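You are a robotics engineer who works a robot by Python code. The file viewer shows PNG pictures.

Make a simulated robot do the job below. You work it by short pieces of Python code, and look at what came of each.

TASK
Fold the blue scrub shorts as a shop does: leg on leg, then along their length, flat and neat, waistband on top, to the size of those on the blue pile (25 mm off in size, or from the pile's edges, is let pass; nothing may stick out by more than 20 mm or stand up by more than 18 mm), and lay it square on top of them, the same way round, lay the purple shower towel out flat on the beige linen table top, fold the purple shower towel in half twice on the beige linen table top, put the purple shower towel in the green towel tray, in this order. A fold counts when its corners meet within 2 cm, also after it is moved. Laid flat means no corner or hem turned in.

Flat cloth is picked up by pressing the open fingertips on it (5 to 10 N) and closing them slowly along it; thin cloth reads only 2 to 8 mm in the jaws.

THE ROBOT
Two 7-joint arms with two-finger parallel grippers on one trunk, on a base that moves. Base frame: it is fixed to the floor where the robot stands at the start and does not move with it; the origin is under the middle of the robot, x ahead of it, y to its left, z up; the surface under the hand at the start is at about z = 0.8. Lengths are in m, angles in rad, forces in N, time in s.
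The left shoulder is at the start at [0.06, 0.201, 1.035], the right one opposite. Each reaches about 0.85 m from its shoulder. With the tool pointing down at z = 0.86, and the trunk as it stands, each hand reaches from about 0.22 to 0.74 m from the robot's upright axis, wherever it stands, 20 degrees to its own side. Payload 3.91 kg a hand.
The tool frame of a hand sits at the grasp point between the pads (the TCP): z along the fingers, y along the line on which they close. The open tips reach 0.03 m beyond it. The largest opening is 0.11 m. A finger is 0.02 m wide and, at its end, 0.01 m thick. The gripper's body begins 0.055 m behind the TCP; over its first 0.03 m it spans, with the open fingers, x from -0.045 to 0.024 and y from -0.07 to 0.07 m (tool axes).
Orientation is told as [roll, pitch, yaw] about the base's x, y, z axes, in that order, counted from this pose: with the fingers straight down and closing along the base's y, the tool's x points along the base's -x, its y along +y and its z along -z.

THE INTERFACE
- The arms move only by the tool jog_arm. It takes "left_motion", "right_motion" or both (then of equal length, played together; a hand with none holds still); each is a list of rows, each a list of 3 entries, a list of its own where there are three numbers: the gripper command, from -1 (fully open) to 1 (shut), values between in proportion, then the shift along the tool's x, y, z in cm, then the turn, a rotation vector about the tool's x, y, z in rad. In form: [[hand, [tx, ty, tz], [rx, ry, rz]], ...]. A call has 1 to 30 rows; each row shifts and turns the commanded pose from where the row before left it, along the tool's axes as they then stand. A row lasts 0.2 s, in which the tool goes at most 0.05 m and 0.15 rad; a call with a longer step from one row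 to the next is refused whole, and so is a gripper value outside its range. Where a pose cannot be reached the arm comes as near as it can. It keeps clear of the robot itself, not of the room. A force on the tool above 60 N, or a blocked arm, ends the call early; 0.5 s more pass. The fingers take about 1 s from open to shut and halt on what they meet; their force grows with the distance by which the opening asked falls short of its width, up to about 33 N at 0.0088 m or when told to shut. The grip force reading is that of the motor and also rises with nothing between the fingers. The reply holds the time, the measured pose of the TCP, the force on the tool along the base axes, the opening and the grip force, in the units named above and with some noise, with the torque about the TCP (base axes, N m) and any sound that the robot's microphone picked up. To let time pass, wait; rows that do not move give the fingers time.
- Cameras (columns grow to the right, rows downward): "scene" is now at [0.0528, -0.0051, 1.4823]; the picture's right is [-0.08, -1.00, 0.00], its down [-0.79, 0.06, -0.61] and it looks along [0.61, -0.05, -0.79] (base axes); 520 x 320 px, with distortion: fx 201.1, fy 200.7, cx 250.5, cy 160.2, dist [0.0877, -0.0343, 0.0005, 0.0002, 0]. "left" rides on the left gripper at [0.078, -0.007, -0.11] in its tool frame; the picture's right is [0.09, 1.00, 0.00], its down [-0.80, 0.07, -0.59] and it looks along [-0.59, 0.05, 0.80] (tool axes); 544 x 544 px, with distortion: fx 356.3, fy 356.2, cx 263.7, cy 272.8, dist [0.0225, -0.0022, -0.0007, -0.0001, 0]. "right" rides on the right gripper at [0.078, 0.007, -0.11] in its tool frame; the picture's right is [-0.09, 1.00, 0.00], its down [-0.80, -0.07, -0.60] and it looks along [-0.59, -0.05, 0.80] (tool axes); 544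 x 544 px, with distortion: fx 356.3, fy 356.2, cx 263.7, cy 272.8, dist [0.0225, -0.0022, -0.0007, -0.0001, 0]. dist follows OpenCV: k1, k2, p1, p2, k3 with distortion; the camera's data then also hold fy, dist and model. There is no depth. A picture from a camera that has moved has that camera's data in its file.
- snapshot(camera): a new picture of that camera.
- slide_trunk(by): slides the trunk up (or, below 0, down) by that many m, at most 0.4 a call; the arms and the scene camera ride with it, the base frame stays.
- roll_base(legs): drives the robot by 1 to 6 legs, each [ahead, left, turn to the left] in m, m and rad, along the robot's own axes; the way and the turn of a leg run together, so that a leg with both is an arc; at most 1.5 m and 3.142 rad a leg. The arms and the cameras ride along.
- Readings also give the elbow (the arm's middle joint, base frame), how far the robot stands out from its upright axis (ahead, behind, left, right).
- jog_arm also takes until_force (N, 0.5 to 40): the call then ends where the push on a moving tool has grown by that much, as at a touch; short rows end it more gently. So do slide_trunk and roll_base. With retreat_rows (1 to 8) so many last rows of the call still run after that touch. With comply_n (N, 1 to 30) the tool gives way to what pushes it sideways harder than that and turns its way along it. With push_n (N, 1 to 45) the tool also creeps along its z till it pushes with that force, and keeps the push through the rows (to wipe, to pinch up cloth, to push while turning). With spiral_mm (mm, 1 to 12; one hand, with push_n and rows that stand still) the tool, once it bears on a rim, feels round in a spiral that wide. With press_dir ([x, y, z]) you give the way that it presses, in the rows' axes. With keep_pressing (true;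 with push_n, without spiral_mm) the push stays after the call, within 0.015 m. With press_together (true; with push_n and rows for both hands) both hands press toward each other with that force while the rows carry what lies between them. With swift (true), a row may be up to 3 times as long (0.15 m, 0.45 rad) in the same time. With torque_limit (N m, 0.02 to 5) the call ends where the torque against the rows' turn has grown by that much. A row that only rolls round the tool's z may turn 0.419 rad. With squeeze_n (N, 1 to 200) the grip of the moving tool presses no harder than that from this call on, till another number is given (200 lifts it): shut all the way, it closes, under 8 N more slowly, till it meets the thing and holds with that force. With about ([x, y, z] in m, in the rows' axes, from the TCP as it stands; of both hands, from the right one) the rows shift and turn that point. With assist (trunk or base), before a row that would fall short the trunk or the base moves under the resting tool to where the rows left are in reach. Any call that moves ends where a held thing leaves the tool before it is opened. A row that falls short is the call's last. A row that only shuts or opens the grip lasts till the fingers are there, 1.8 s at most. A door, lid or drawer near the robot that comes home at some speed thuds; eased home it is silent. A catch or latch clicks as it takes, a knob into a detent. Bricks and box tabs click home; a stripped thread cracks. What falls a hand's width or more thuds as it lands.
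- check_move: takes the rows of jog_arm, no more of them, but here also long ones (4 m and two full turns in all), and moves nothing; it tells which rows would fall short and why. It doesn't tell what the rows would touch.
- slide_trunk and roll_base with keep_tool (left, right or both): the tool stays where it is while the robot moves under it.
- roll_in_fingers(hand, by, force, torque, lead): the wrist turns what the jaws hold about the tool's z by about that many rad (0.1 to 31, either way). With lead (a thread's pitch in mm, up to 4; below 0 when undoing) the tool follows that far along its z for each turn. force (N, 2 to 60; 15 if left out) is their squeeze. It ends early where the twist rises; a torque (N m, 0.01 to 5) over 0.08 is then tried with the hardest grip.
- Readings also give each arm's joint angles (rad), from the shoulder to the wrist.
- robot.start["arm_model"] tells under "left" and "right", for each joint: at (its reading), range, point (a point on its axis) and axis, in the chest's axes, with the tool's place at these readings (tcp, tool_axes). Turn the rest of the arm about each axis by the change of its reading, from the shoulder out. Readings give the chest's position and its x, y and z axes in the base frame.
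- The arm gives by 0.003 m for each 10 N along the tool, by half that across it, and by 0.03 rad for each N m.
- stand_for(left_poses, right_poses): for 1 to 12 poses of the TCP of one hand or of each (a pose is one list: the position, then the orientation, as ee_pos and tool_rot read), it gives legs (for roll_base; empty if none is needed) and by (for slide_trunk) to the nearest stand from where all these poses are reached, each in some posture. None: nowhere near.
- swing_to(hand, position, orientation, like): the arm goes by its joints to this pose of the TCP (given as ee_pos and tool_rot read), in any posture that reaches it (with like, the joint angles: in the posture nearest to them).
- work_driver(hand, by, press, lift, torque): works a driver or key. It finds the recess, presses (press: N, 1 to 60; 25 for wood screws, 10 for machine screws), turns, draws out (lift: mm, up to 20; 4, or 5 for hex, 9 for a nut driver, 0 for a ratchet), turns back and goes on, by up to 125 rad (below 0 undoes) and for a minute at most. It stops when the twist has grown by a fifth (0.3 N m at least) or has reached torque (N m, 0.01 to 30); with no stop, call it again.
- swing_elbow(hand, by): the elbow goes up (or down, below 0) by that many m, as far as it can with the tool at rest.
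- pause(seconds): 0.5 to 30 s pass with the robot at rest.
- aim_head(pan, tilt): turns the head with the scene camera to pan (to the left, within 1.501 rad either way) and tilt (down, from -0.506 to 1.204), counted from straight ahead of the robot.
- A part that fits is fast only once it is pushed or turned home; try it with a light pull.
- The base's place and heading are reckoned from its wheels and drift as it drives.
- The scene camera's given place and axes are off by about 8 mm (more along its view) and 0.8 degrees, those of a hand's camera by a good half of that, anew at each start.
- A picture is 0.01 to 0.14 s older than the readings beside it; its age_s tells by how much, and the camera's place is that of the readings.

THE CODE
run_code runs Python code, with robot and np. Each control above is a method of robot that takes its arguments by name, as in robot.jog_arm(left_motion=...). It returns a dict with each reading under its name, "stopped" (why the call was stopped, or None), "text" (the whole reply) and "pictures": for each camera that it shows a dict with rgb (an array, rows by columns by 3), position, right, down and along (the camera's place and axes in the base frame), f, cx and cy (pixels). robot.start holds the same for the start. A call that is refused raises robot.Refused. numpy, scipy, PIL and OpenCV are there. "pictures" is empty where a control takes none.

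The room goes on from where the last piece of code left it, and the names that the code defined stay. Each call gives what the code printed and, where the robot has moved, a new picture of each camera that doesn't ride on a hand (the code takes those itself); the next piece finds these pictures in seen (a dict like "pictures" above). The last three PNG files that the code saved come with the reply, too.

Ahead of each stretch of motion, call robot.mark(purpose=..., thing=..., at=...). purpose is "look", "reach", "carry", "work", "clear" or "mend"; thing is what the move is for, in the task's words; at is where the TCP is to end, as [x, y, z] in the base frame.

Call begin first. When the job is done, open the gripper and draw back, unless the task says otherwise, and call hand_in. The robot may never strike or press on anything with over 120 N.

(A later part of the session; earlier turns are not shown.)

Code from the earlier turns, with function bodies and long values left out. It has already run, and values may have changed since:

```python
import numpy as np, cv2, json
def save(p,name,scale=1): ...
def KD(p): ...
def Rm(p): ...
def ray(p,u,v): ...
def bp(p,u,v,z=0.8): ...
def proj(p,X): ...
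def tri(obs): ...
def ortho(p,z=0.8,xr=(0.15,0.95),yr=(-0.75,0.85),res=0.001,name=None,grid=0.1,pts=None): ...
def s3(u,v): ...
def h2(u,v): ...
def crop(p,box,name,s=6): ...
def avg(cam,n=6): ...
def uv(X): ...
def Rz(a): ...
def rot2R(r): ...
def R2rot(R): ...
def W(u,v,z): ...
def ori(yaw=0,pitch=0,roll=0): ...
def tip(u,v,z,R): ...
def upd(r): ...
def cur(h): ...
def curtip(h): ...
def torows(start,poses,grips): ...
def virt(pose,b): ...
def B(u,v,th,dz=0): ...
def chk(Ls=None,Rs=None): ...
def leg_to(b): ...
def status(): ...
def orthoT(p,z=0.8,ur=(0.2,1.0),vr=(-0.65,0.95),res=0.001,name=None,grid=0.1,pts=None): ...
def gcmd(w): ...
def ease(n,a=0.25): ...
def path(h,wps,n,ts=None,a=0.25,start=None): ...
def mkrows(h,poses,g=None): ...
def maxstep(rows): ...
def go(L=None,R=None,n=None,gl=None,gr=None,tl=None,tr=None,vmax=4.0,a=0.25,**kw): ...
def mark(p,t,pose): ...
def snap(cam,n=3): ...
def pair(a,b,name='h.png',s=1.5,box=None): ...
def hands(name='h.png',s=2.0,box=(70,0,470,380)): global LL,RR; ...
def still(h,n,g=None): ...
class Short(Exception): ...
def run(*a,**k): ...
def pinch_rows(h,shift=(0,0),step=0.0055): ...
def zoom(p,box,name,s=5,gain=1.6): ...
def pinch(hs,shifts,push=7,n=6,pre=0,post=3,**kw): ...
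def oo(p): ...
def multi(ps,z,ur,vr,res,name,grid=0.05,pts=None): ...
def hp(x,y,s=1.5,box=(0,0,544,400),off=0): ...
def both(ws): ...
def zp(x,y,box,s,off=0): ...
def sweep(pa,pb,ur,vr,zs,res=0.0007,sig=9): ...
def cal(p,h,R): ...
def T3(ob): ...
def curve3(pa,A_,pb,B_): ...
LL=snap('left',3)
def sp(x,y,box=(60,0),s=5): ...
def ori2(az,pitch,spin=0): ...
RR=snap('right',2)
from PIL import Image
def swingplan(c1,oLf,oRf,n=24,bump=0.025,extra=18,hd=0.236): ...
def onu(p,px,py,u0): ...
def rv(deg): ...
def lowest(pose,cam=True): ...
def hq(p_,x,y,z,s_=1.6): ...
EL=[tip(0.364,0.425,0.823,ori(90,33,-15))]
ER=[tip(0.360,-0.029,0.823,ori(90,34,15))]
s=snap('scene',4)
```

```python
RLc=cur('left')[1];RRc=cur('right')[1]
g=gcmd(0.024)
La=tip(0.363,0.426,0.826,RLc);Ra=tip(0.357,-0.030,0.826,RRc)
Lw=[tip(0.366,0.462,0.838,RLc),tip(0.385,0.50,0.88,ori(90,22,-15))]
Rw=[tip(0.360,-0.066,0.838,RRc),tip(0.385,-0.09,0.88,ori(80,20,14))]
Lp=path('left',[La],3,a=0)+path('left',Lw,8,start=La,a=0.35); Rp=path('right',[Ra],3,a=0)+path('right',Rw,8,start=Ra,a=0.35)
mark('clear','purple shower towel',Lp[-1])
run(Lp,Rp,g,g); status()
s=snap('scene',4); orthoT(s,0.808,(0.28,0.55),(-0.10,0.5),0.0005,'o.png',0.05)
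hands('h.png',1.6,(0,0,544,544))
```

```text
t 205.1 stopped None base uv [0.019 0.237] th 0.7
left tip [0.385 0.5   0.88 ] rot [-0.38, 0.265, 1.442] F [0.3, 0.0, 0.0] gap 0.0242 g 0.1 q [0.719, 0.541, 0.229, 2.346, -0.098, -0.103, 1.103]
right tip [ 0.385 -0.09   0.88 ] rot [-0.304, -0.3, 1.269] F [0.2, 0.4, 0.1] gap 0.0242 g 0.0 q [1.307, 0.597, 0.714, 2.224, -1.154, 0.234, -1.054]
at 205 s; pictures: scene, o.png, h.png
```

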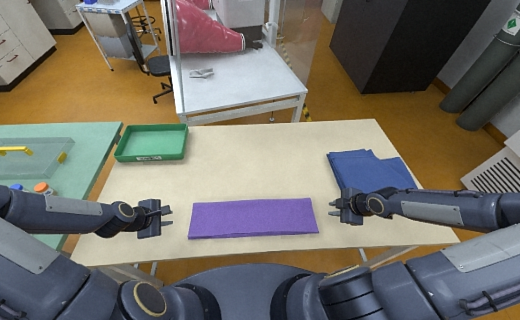

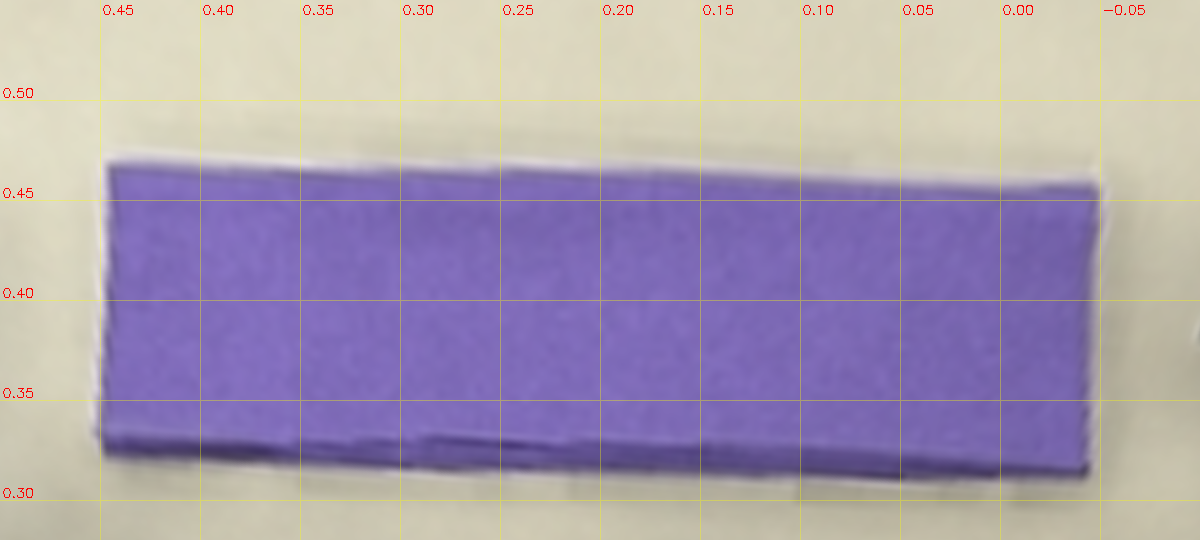

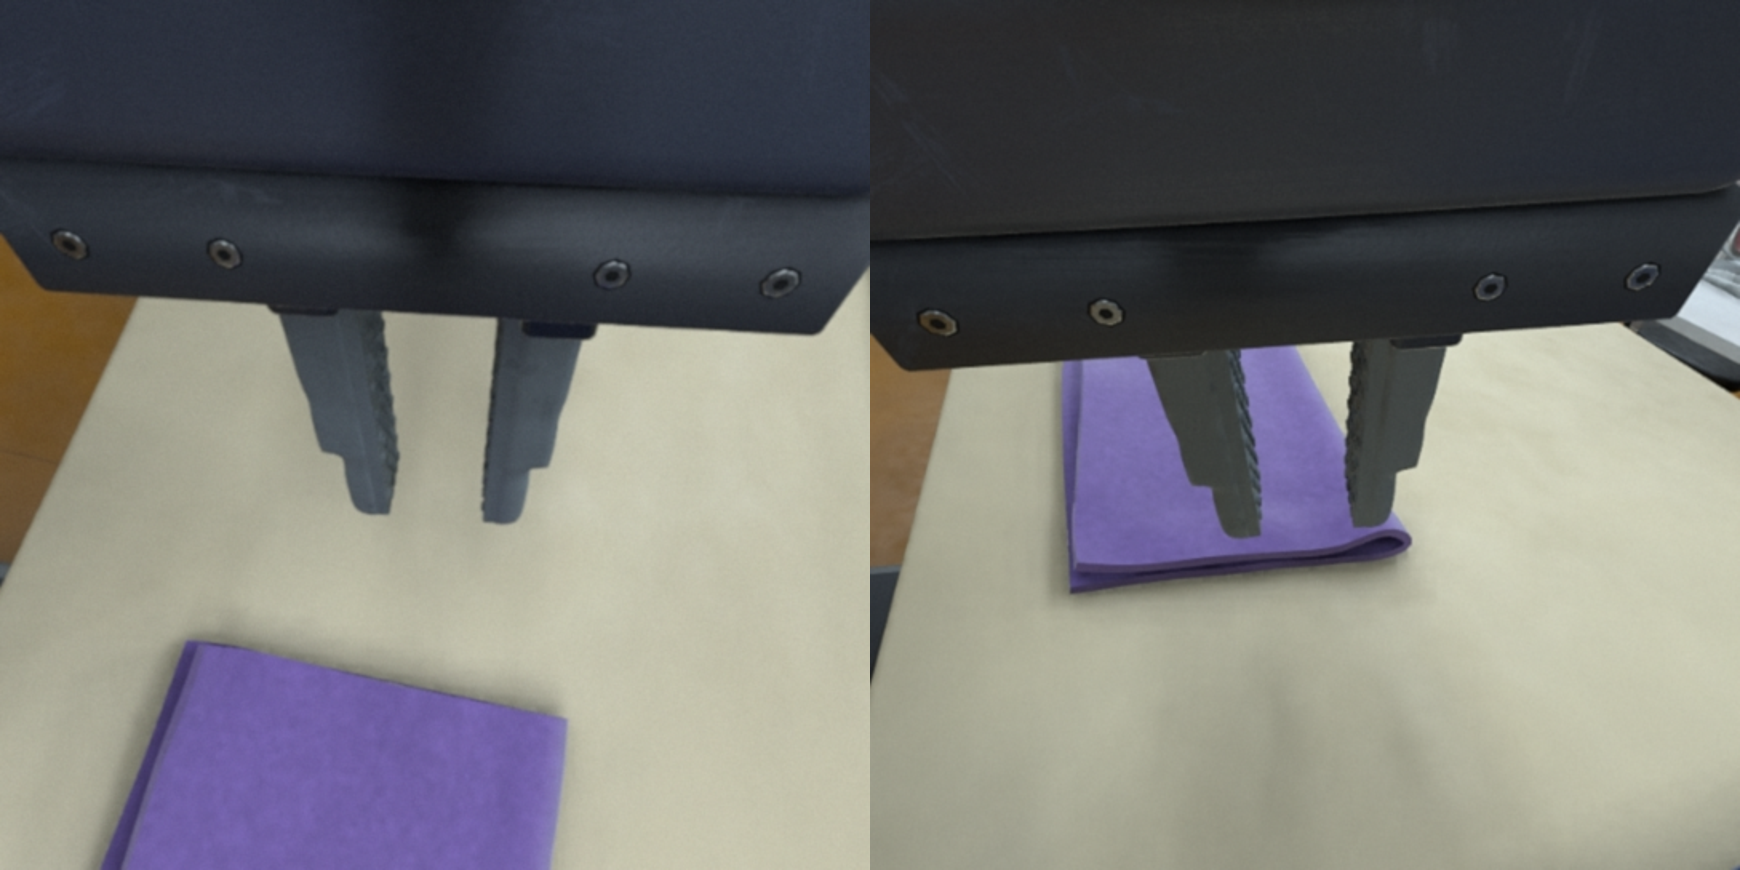

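```python
zoom(RR,(190,150,440,340),'z.png',5,1.2)
print('R low',hq(RR,1071,590,0.805),'R top',hq(RR,1078,565,0.813),'R fold',hq(RR,1411,540,0.811))
print('L low',hq(LL,188,641,0.805),'L top',hq(LL,201,645,0.812),'L fold',hq(LL,567,719,0.811))
Image.fromarray(s['rgb'][185:250,175:335]).resize((1600,650),Image.BICUBIC).save('sc.png')
uP=0.395
for h,yaw in (('right',0),('left',0),('right',180)):
    seq=[tip(uP,-0.03,0.86,ori(yaw,0,6)),tip(uP,-0.03,0.805,ori(yaw,0,6)),tip(uP,0.06,0.93,ori(yaw,0,0)),tip(uP,0.2,1.0,ori(yaw,0,-12)),tip(uP,0.33,0.93,ori(yaw,0,-25)),tip(uP,0.41,0.835,ori(yaw,0,-33)),tip(uP,0.45,0.88,ori(yaw,0,-33))]
    if h=='right':
        print(h,yaw,chk([tip(0.42,0.68,0.95,cur('left')[1])]*7,seq)[:400])
    else: print(h,yaw,chk(seq,[tip(0.42,-0.28,1.0,cur('right')[1])]*7)[:400])
```

```text
R low [ 0.328 -0.052  0.805] R top [ 0.33  -0.047  0.813] R fold [ 0.473 -0.047  0.811]
L low [0.331 0.446 0.805] L top [0.336 0.446 0.812] L fold [0.475 0.445 0.811]
right 0 every row is in reach
left 0 every row is in reach
right 180 every row is in reach
at 205 s; pictures: scene, z.png, sc.png
```

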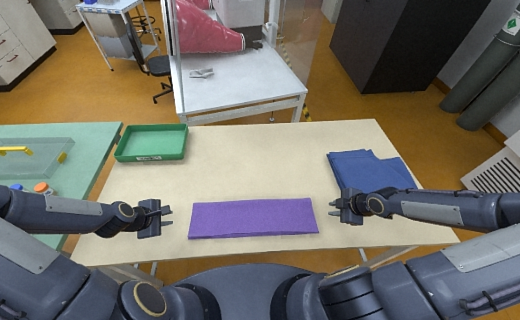

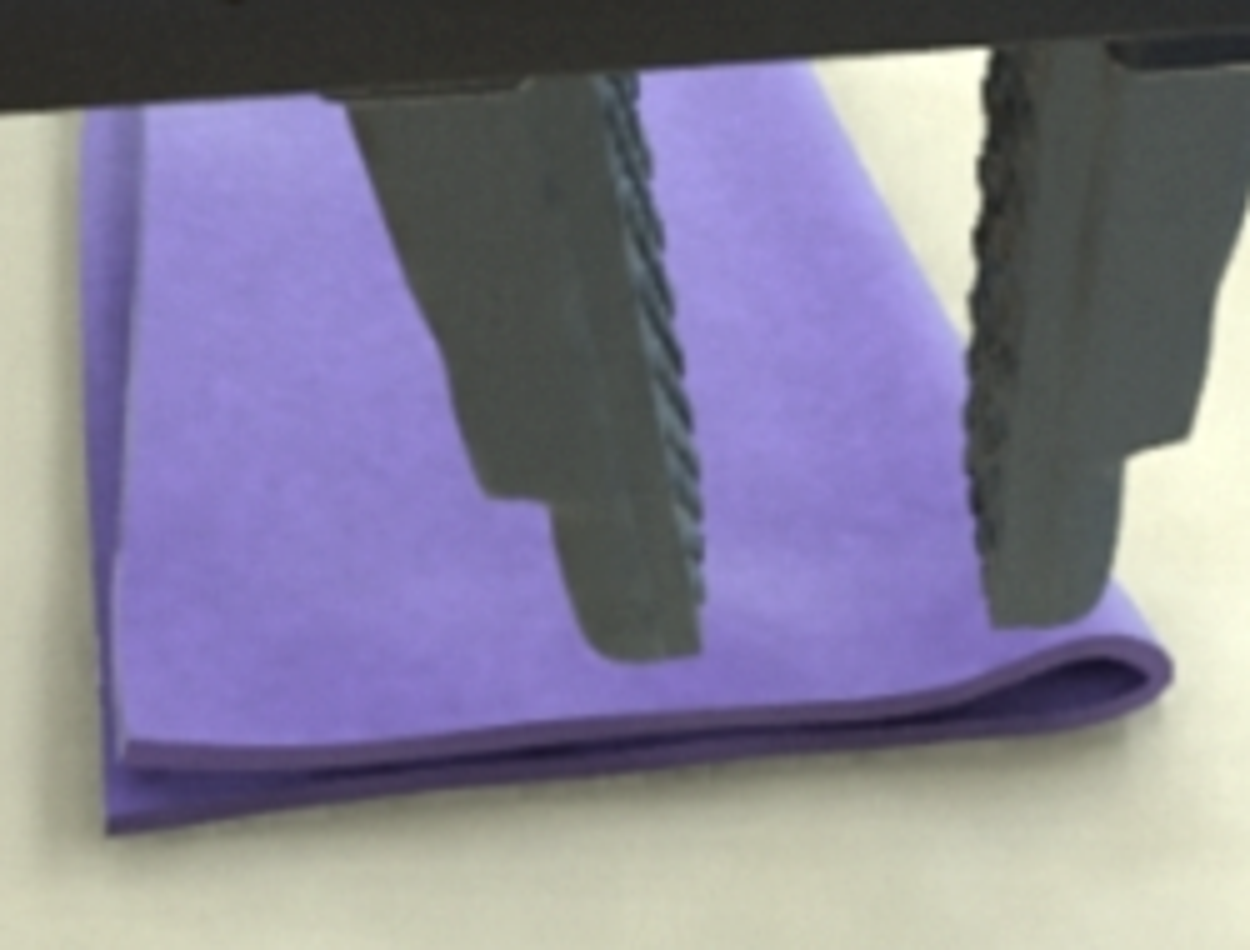

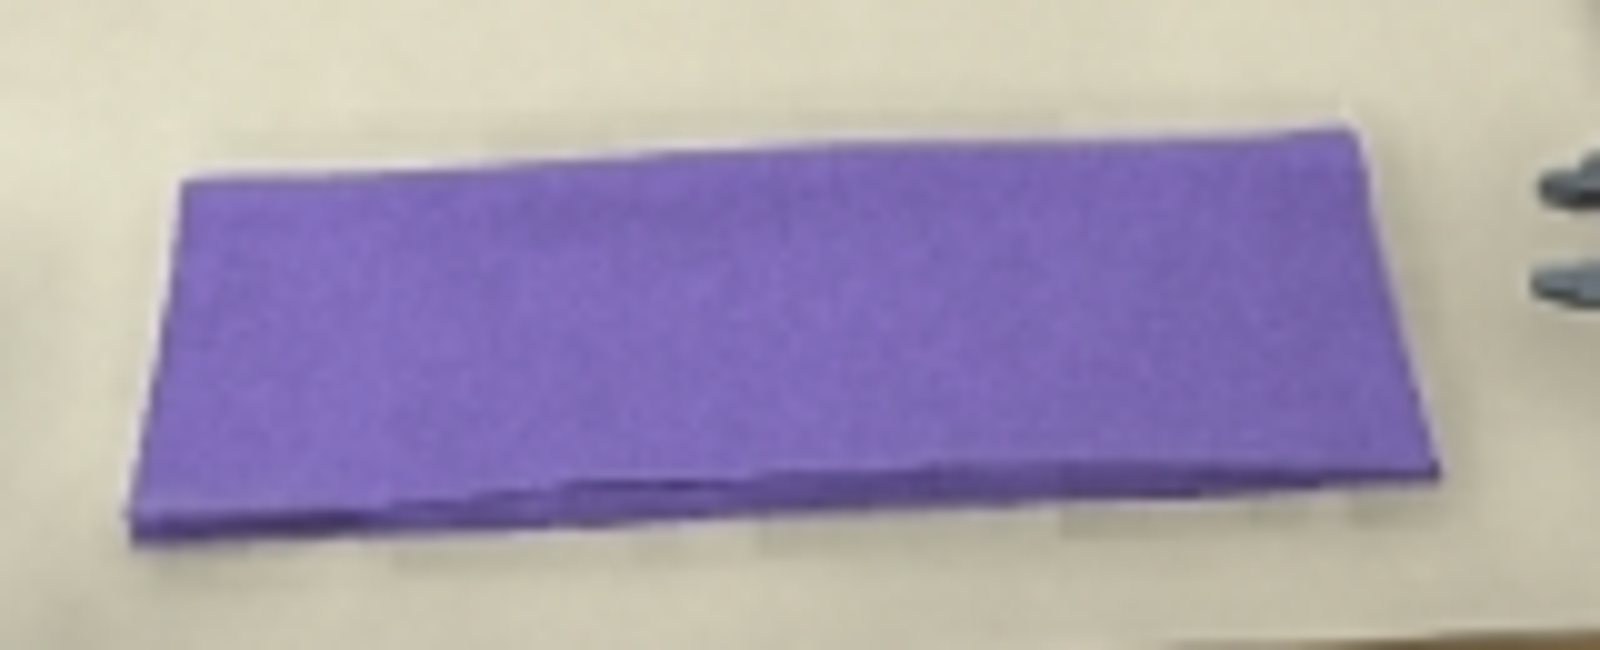

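```python
uP=0.394; oF=ori(0,0,6)
Lw=[tip(0.41,0.25,0.905,ori(45,8,-6)),tip(uP,0.0,0.87,ori(3,0,4)),tip(uP,-0.031,0.84,oF)]
Rw=[tip(0.385,-0.22,0.93,ori(80,15,18))]
n=18
Lp=path('left',Lw,n,a=0.25); Rp=path('right',Rw,8,a=0.4); Rp+= [Rp[-1]]*(n-8)
print(maxstep(mkrows('left',Lp)))
mark('reach','purple shower towel',tip(uP,-0.031,0.805,oF))
run(Lp,Rp,gcmd(0.047),None); status()
hands('h.png',1.6,(0,0,544,544))
orthoT(LL,0.808,(0.30,0.50),(-0.10,0.08),0.00025,'o.png',0.01)
```

```text
(np.float64(4.291522581985954), np.float64(0.13698947549751953))
t 209.1 stopped None base uv [0.019 0.237] th 0.7
left tip [ 0.394 -0.032  0.839] rot [0.11, -0.002, -0.136] F [0.2, -0.3, 0.3] gap 0.0472 g 0.0 q [-1.059, 1.578, -0.22, 0.864, -0.021, 1.094, 1.018]
right tip [ 0.385 -0.221  0.929] rot [-0.201, -0.356, 1.253] F [0.2, 0.4, 0.2] gap 0.0242 g 0.0 q [1.716, 0.738, 1.162, 1.799, -0.702, 0.864, -1.709]
at 209 s; pictures: scene, h.png, o.png
```

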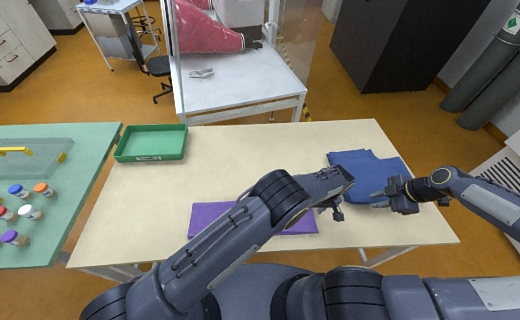

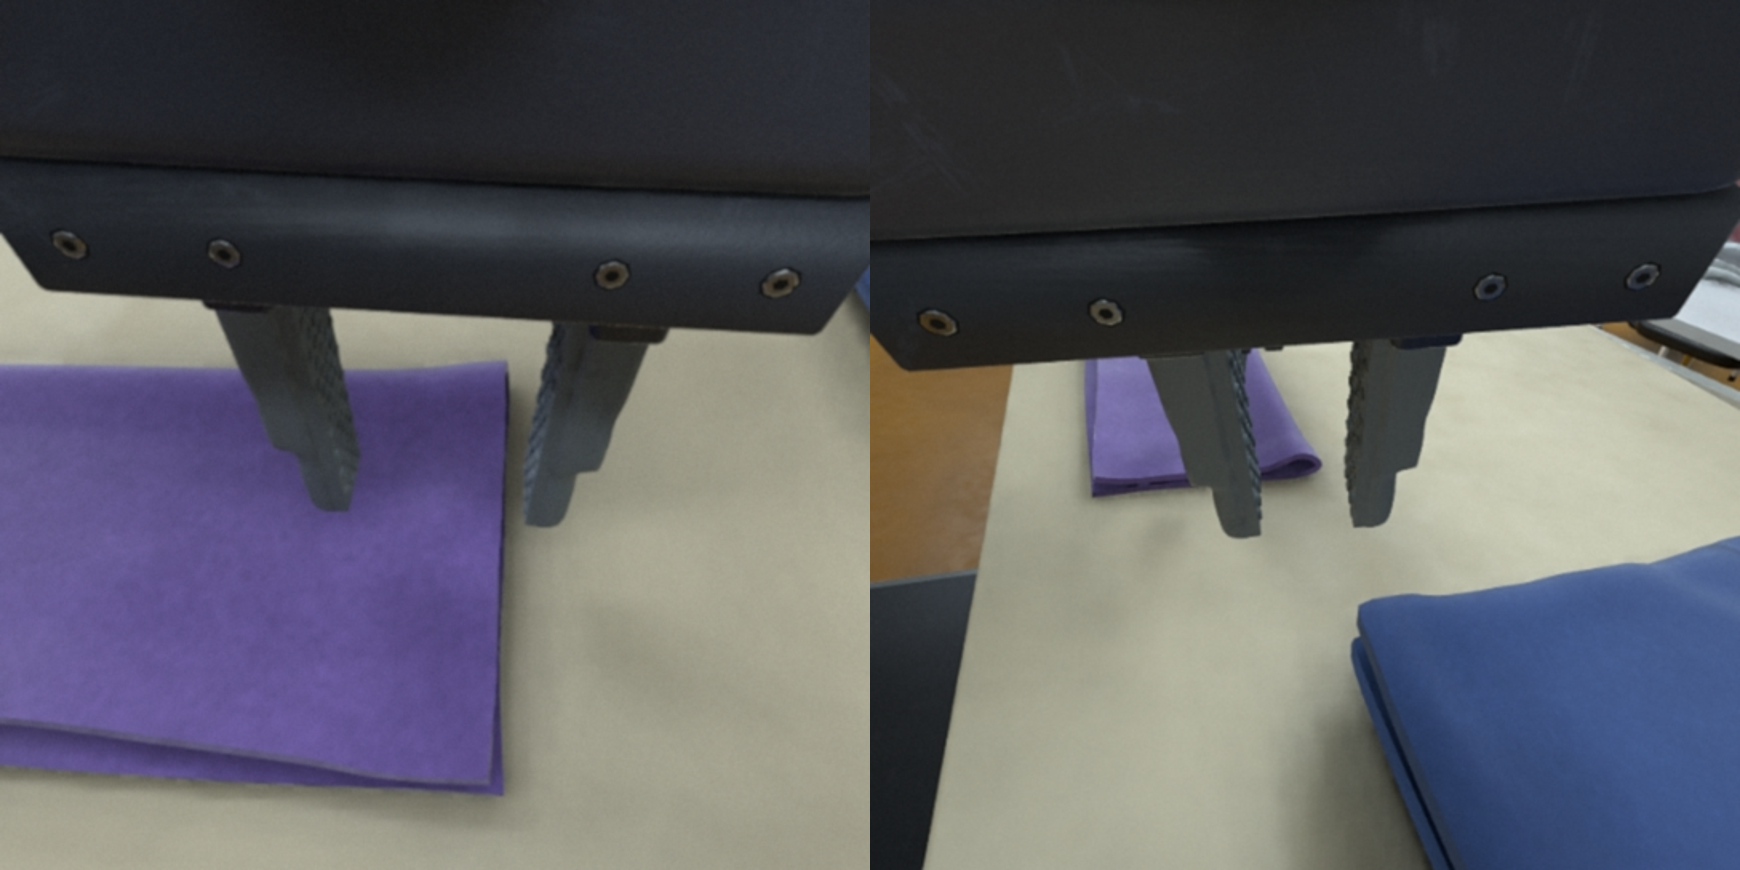

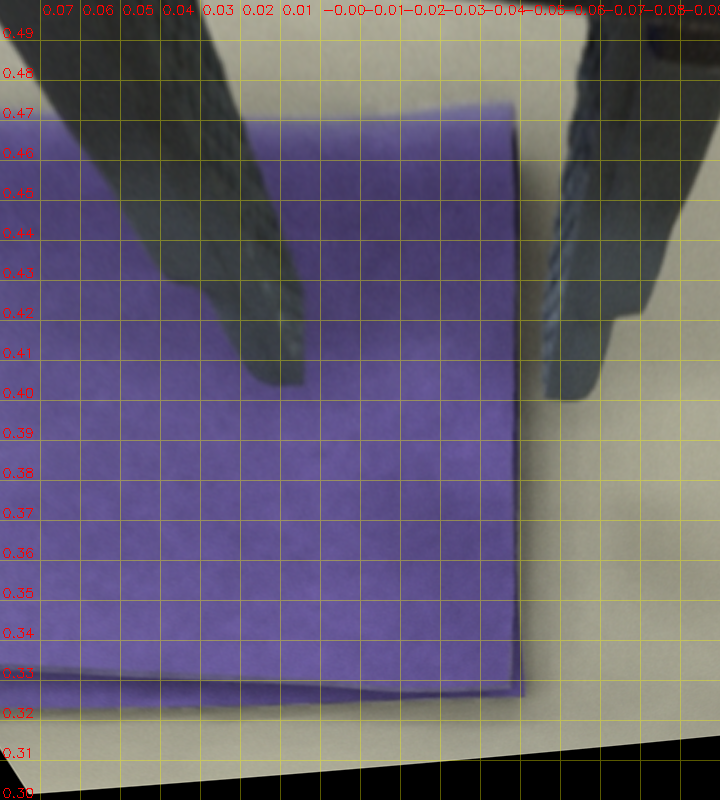

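```python
go([tip(uP,-0.030,0.809,oF)],None,n=4,a=0.4)
mark('work','purple shower towel',tip(uP,-0.014,0.804,oF))
r=pinch(['left'],[(0,0.016)],push=7,n=7,pre=3,post=4); status()
hands('h.png',1.6,(0,0,544,544))
```

```text
t 213.9 stopped None base uv [0.019 0.237] th 0.7
left tip [ 0.395 -0.015  0.806] rot [0.101, -0.002, -0.136] F [-0.3, -1.6, 7.2] gap 0.0106 g 31.5 q [-1.035, 1.599, -0.22, 0.939, -0.024, 0.984, 1.002]
right tip [ 0.385 -0.221  0.93 ] rot [-0.201, -0.356, 1.253] F [0.5, 0.2, 0.0] gap 0.0242 g 0.0 q [1.716, 0.738, 1.162, 1.798, -0.702, 0.864, -1.709]
at 214 s; pictures: scene, h.png
```

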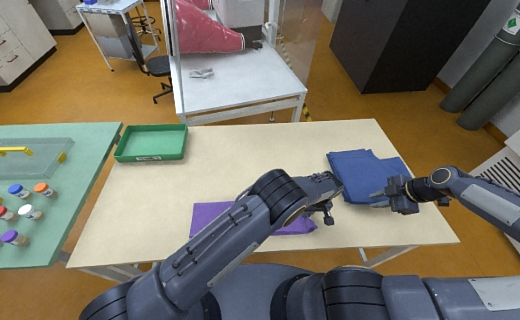

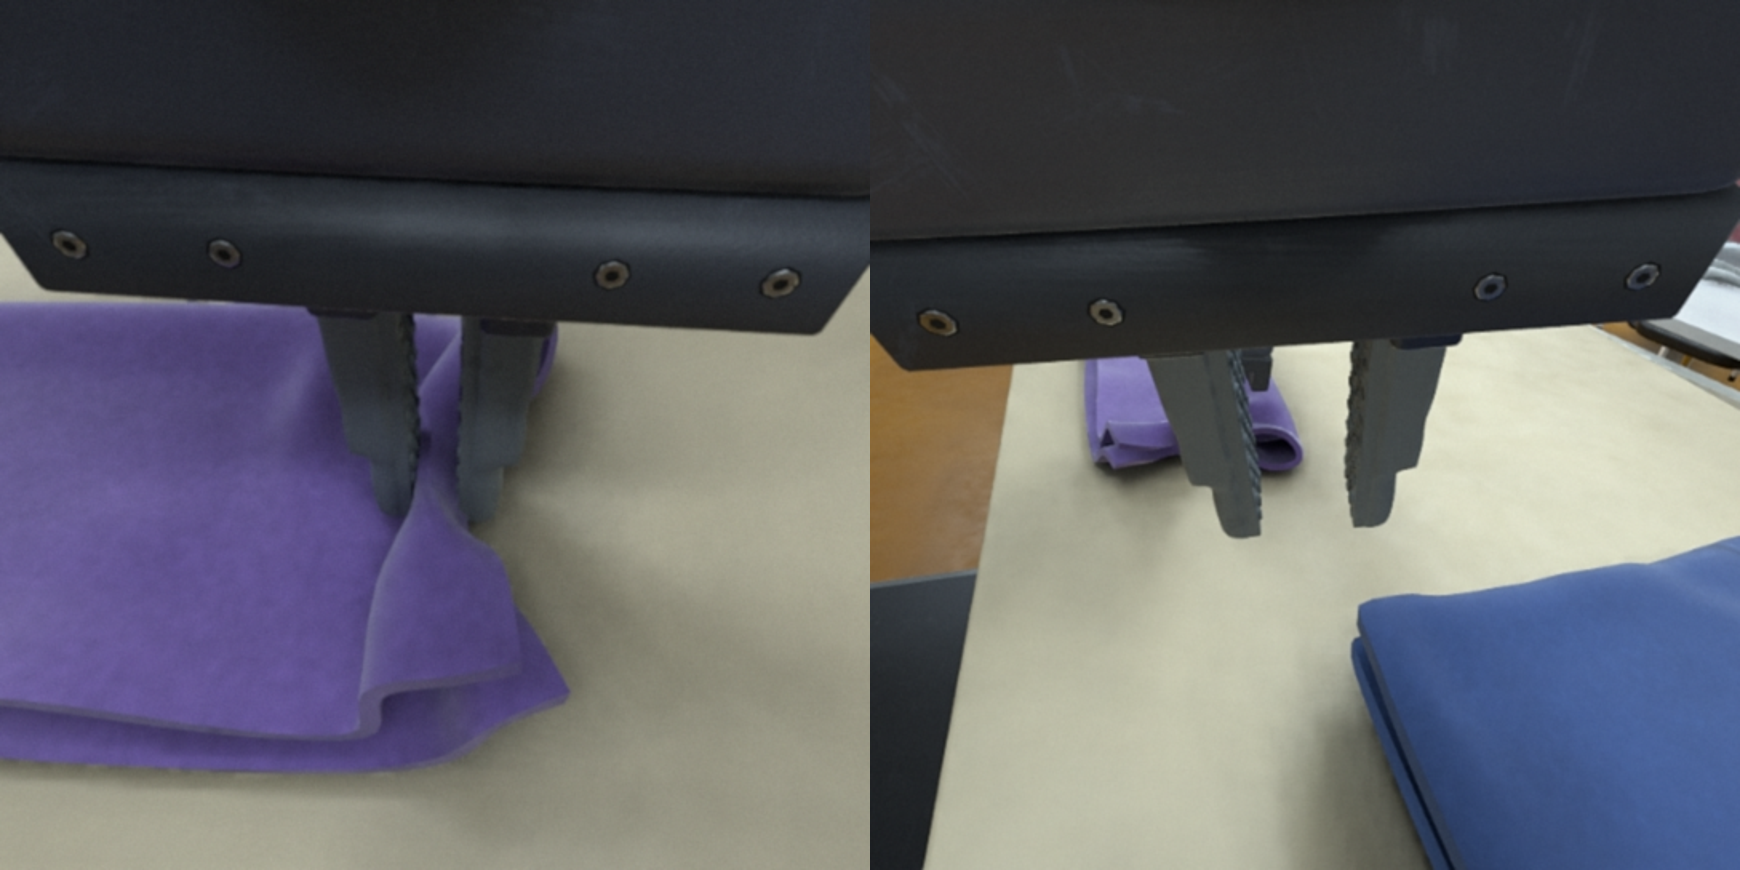

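```python
mark('work','purple shower towel',tip(uP,0.405,0.835,ori(0,0,-33)))
go([tip(uP,0.0,0.85,ori(0,0,4)),tip(uP,0.035,0.90,ori(0,0,1))],None,n=7,a=0.4); status()
hands('h.png',1.6,(0,0,544,544))
s=snap('scene',3); Image.fromarray(s['rgb'][120:280,130:390]).resize((1560,960),Image.LANCZOS).save('sc.png')
```

```text
t 215.7 stopped None base uv [0.019 0.237] th 0.7
left tip [0.393 0.036 0.897] rot [0.016, 0.002, -0.134] F [0.4, -0.4, 0.1] gap 0.0094 g 27.1 q [-1.016, 1.248, -0.209, 1.325, -0.024, 0.871, 0.925]
right tip [ 0.385 -0.221  0.93 ] rot [-0.201, -0.356, 1.253] F [0.3, 0.5, 0.1] gap 0.0242 g 0.0 q [1.716, 0.74, 1.162, 1.798, -0.702, 0.866, -1.71]
at 216 s; pictures: scene, h.png, sc.png
```

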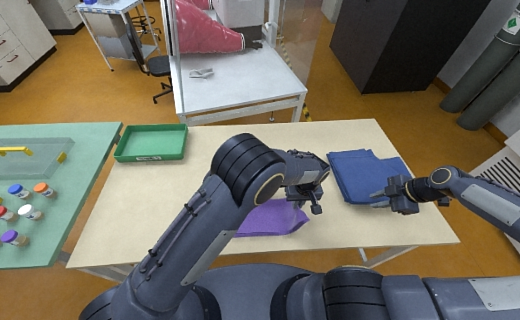

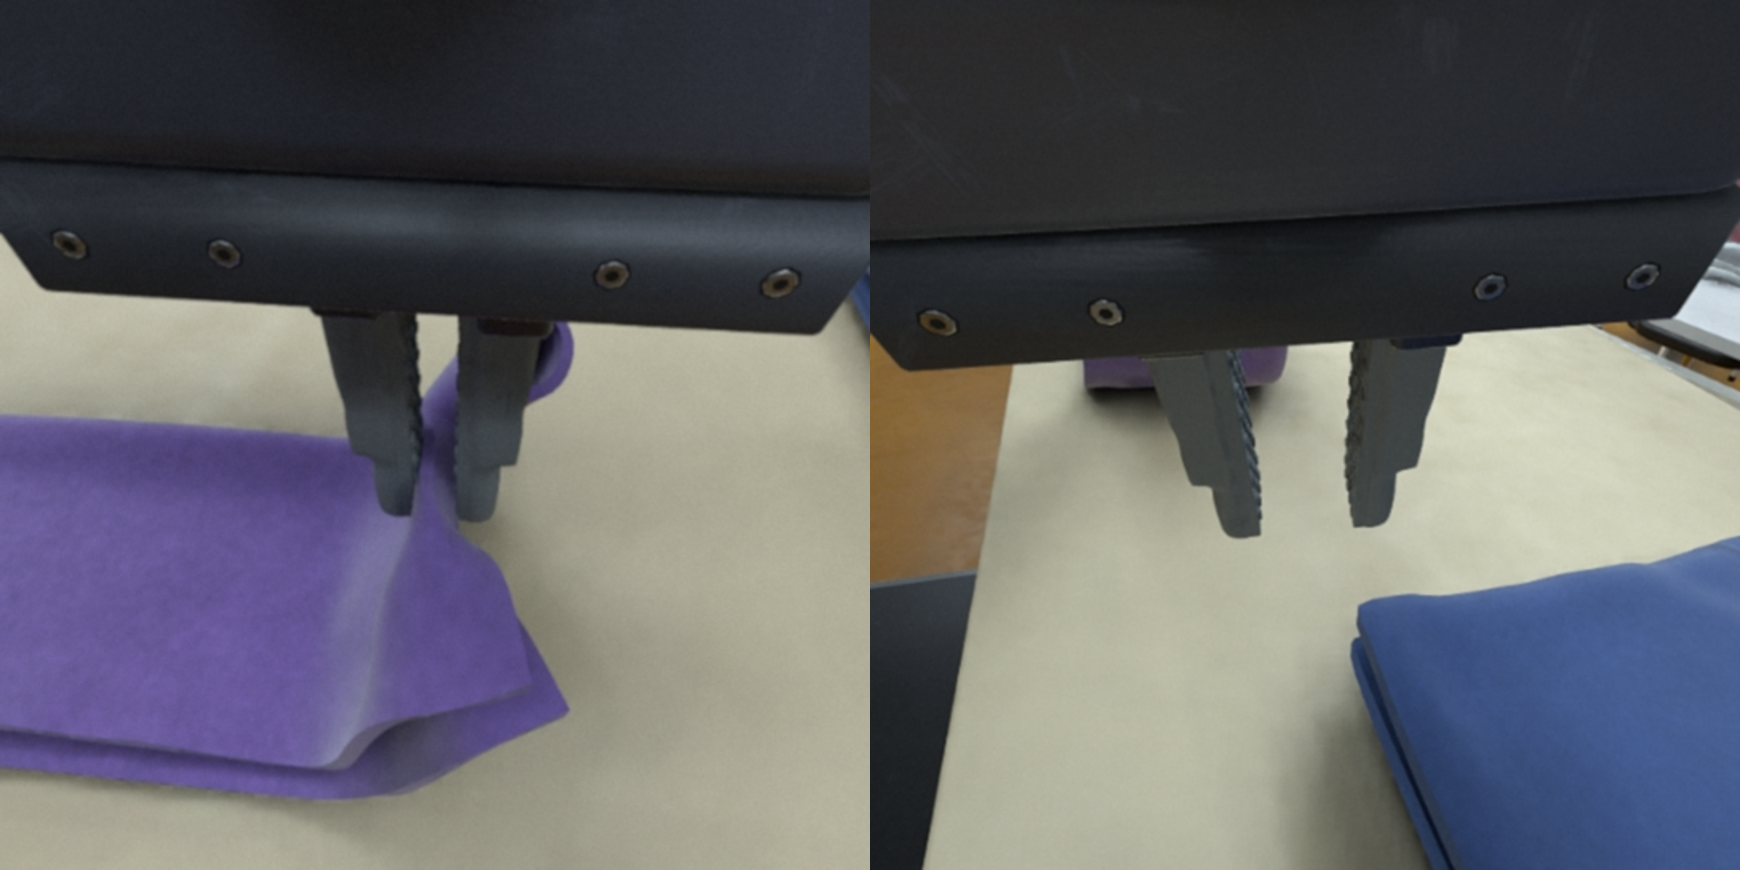

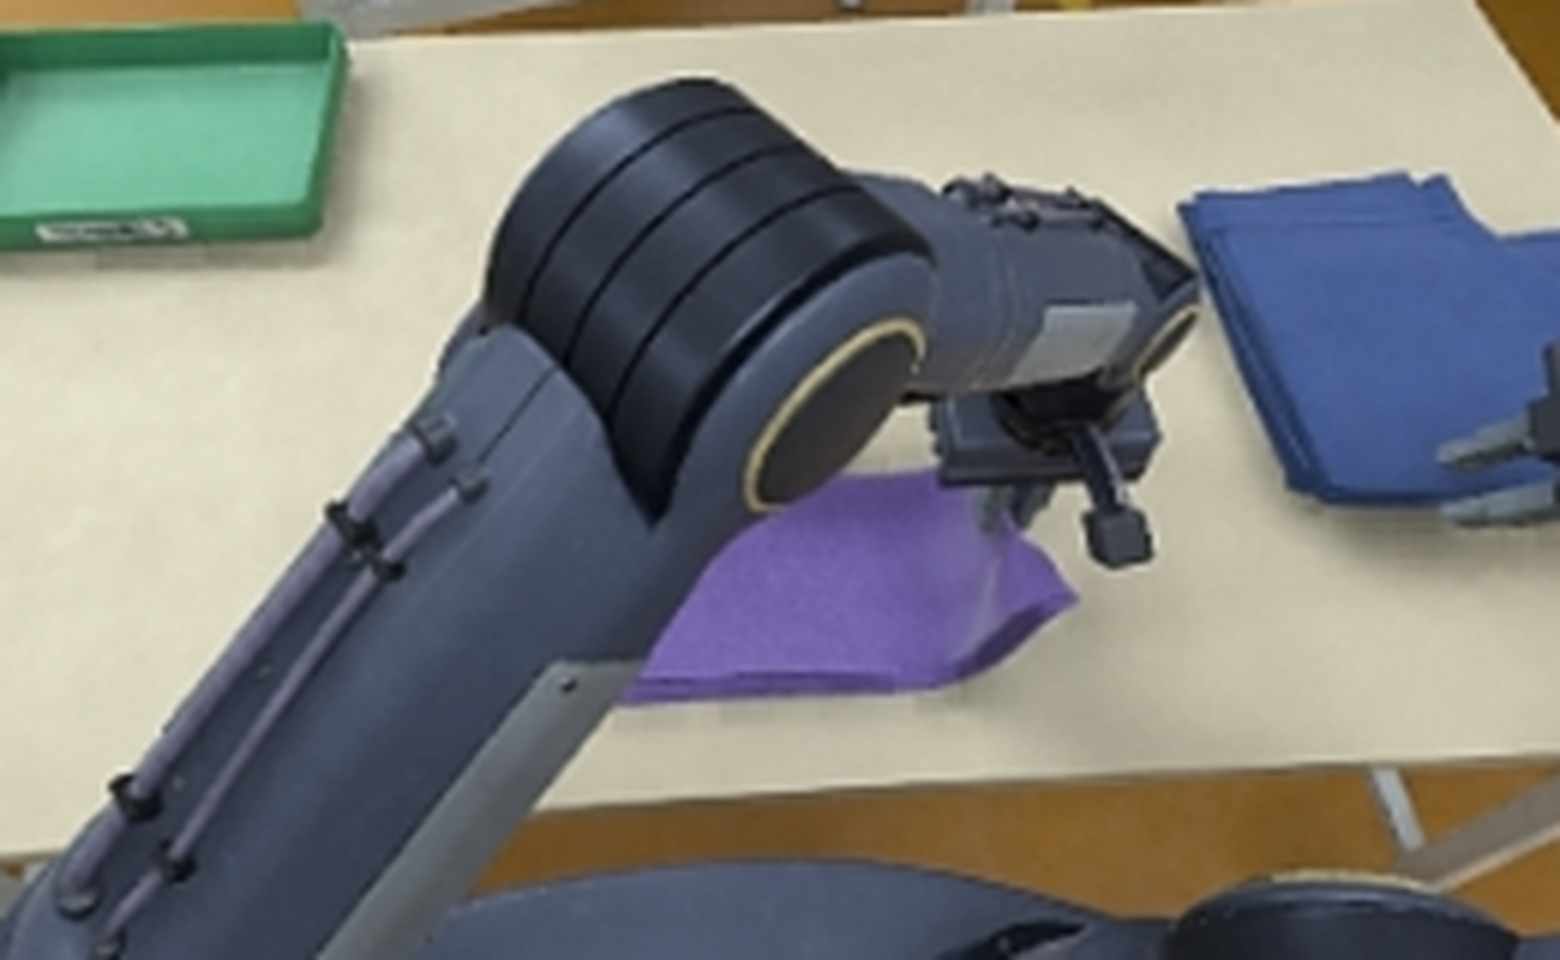

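```python
Lw=[tip(uP,0.11,0.965,ori(0,0,-6)),tip(uP,0.20,0.99,ori(0,0,-15)),tip(uP+0.001,0.295,0.958,ori(0,0,-28)),tip(uP+0.002,0.355,0.90,ori(0,0,-39)),tip(uP+0.003,0.385,0.862,ori(0,0,-45))]
go(Lw,None,n=22,a=0.3); status()
hands('h.png',1.6,(0,0,544,544))
s=snap('scene',4); orthoT(s,0.81,(0.28,0.55),(0.1,0.55),0.0004,'o.png',0.05)
```

```text
t 220.5 stopped None base uv [0.019 0.237] th 0.7
left tip [0.395 0.386 0.862] rot [-0.782, -0.002, -0.131] F [0.0, -0.1, -0.3] gap 0.0082 g 23.0 q [0.702, 0.869, 0.347, 1.993, 0.251, 0.518, -0.686]
right tip [ 0.385 -0.221  0.93 ] rot [-0.201, -0.354, 1.253] F [0.3, 0.4, 0.1] gap 0.0242 g 0.0 q [1.717, 0.742, 1.162, 1.794, -0.702, 0.867, -1.712]
at 220 s; pictures: scene, h.png, o.png
```

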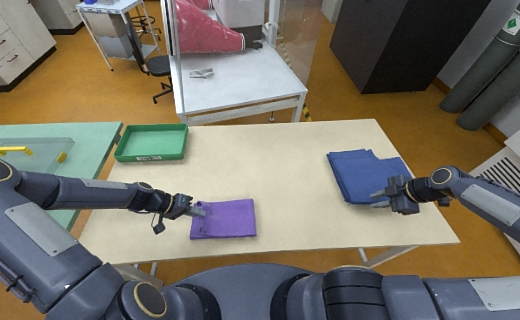

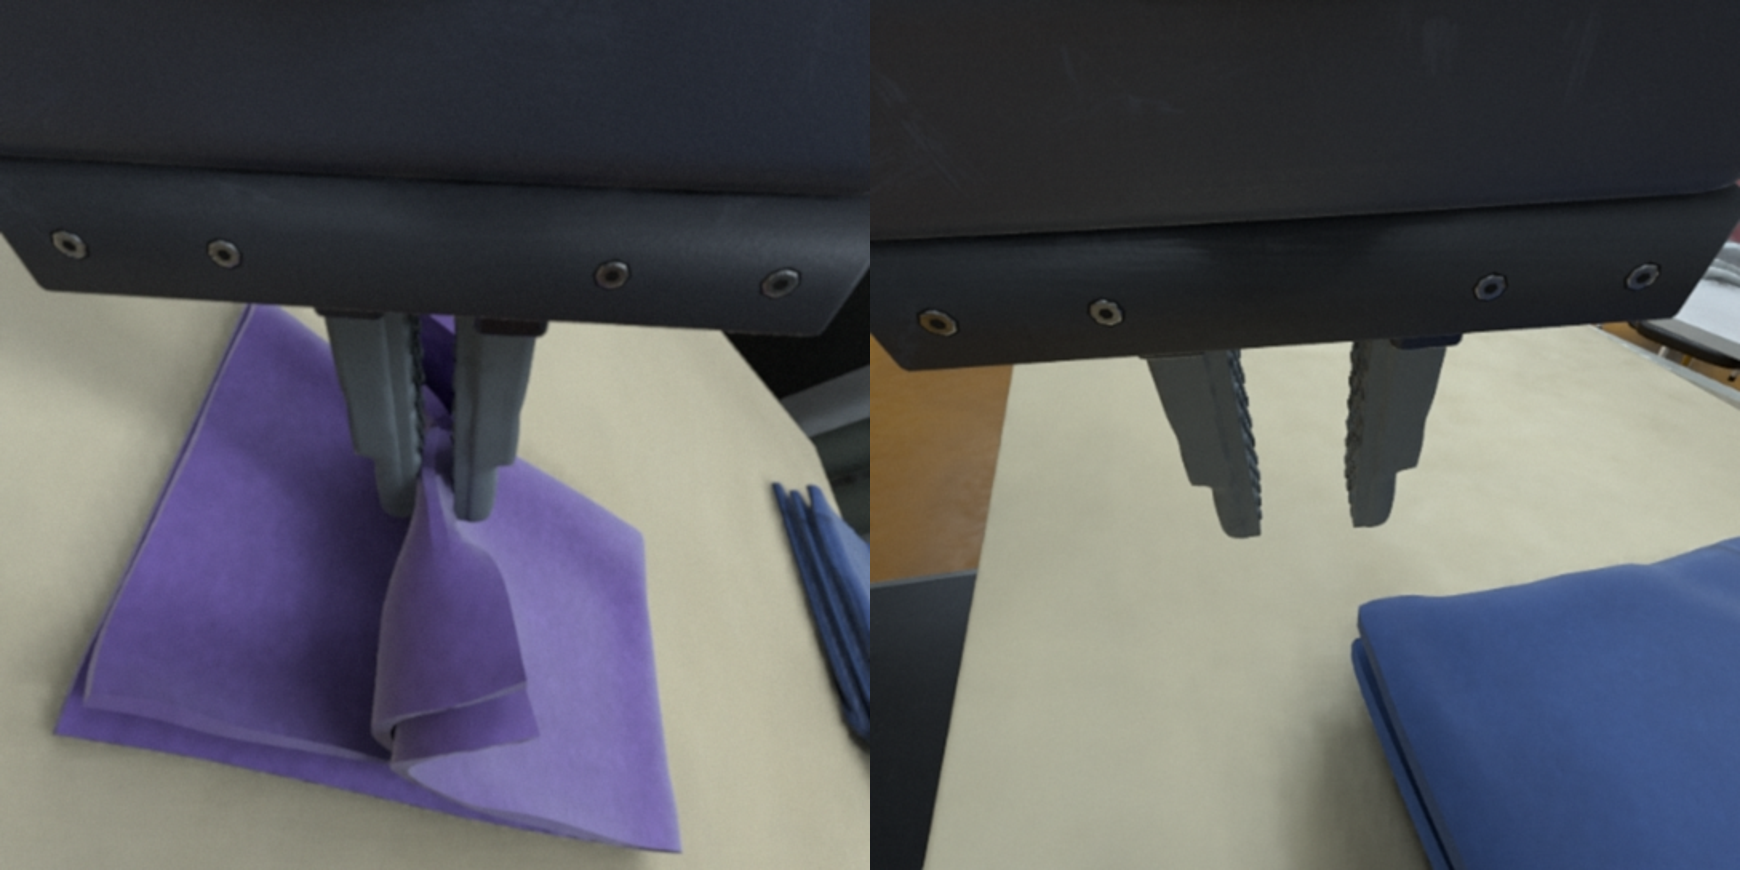

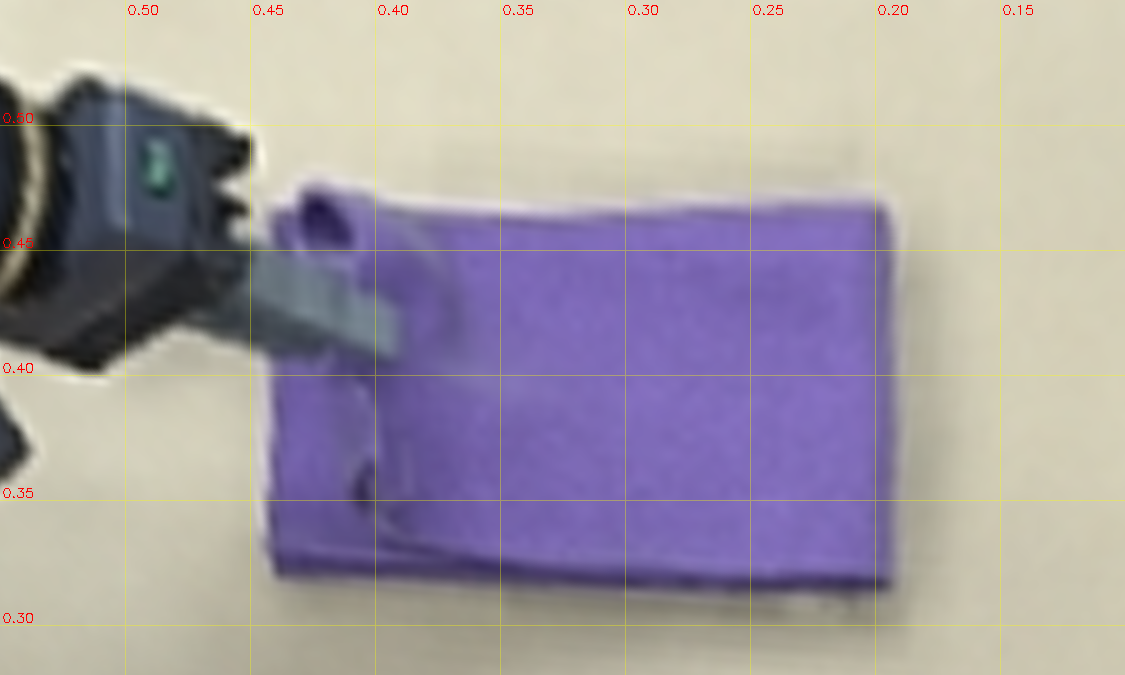

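```python
print('low corner',hq(LL,54,732,0.805),'2nd corner',hq(LL,86,697,0.812),'far left',hq(LL,250,305,0.81))
for z in (0.812,0.82): print('fold near',hq(LL,680,850,z),'fold far',hq(LL,643,535,z))
orthoT(LL,0.812,(0.30,0.52),(0.15,0.48),0.0003,'o.png',0.02)
```

```text
low corner [0.329 0.44  0.805] 2nd corner [0.335 0.438 0.812] far left [0.465 0.44  0.81 ]
fold near [0.328 0.177 0.812] fold far [0.486 0.172 0.812]
fold near [0.327 0.192 0.82 ] fold far [0.477 0.188 0.82 ]
at 220 s; pictures: o.png
```

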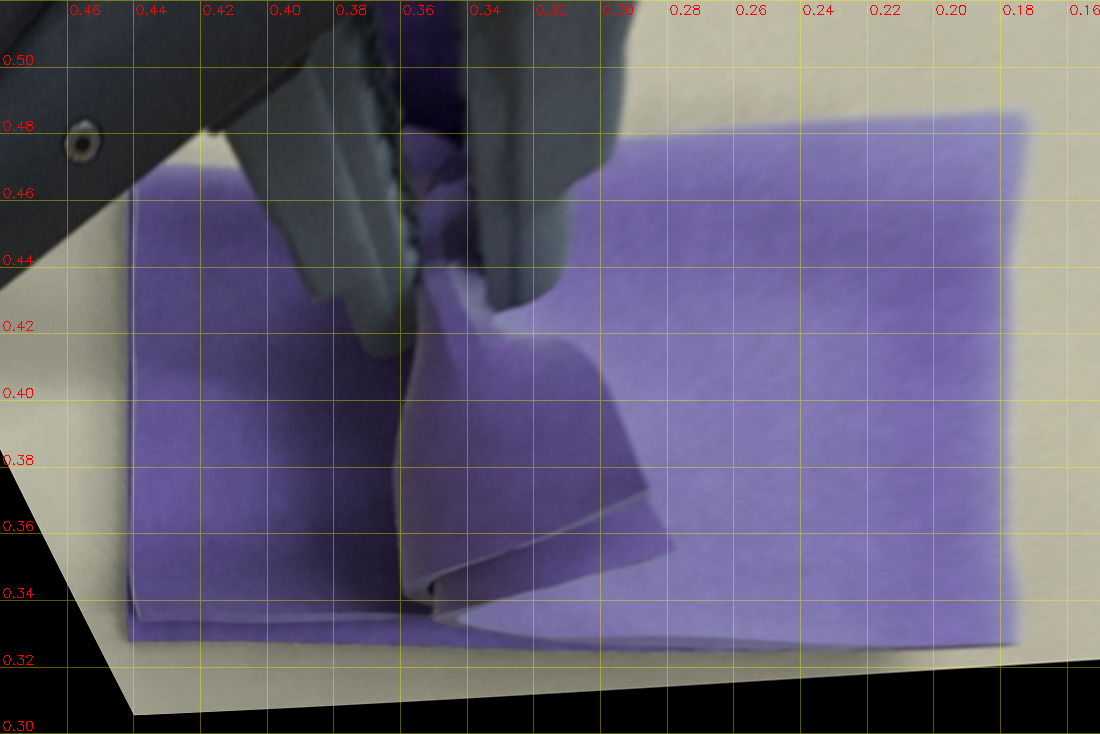

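```python
oE=ori(0,0,-46)
go([tip(0.395,0.402,0.836,oE)],None,n=5,a=0.4); status()
hands('h0.png',1.6,(0,0,544,544))
g=gcmd(0.03)
La=tip(0.395,0.403,0.838,oE)
Lw=[tip(0.395,0.445,0.868,oE),tip(0.395,0.465,0.895,ori(0,3,-32))]
Lp=path('left',[La],3,a=0)+path('left',Lw,7,start=La,a=0.35)
mark('clear','purple shower towel',Lp[-1])
run(Lp,None,g); status()
hands('h.png',1.6,(0,0,544,544))
s=snap('scene',4); orthoT(s,0.815,(0.28,0.55),(0.1,0.55),0.0004,'o.png',0.05)
```

```text
t 221.7 stopped None base uv [0.019 0.237] th 0.7
left tip [0.395 0.402 0.836] rot [-0.805, 0.003, -0.131] F [0.0, -0.5, -0.3] gap 0.0082 g 22.9 q [0.759, 0.948, 0.332, 1.927, 0.227, 0.55, -0.742]
right tip [ 0.385 -0.221  0.93 ] rot [-0.201, -0.354, 1.253] F [0.4, 0.5, -0.1] gap 0.0242 g 0.0 q [1.717, 0.742, 1.162, 1.794, -0.702, 0.867, -1.712]
t 224.0 stopped None base uv [0.019 0.237] th 0.7
left tip [0.396 0.465 0.895] rot [-0.56, -0.045, -0.112] F [-0.2, -0.2, 0.1] gap 0.0301 g 0.0 q [0.656, 0.618, 0.234, 2.032, 0.141, 0.562, -0.592]
right tip [ 0.385 -0.221  0.93 ] rot [-0.201, -0.354, 1.253] F [0.5, 0.4, 0.1] gap 0.0242 g 0.1 q [1.716, 0.742, 1.161, 1.792, -0.702, 0.867, -1.712]
at 224 s; pictures: scene, h0.png, h.png, o.png
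```

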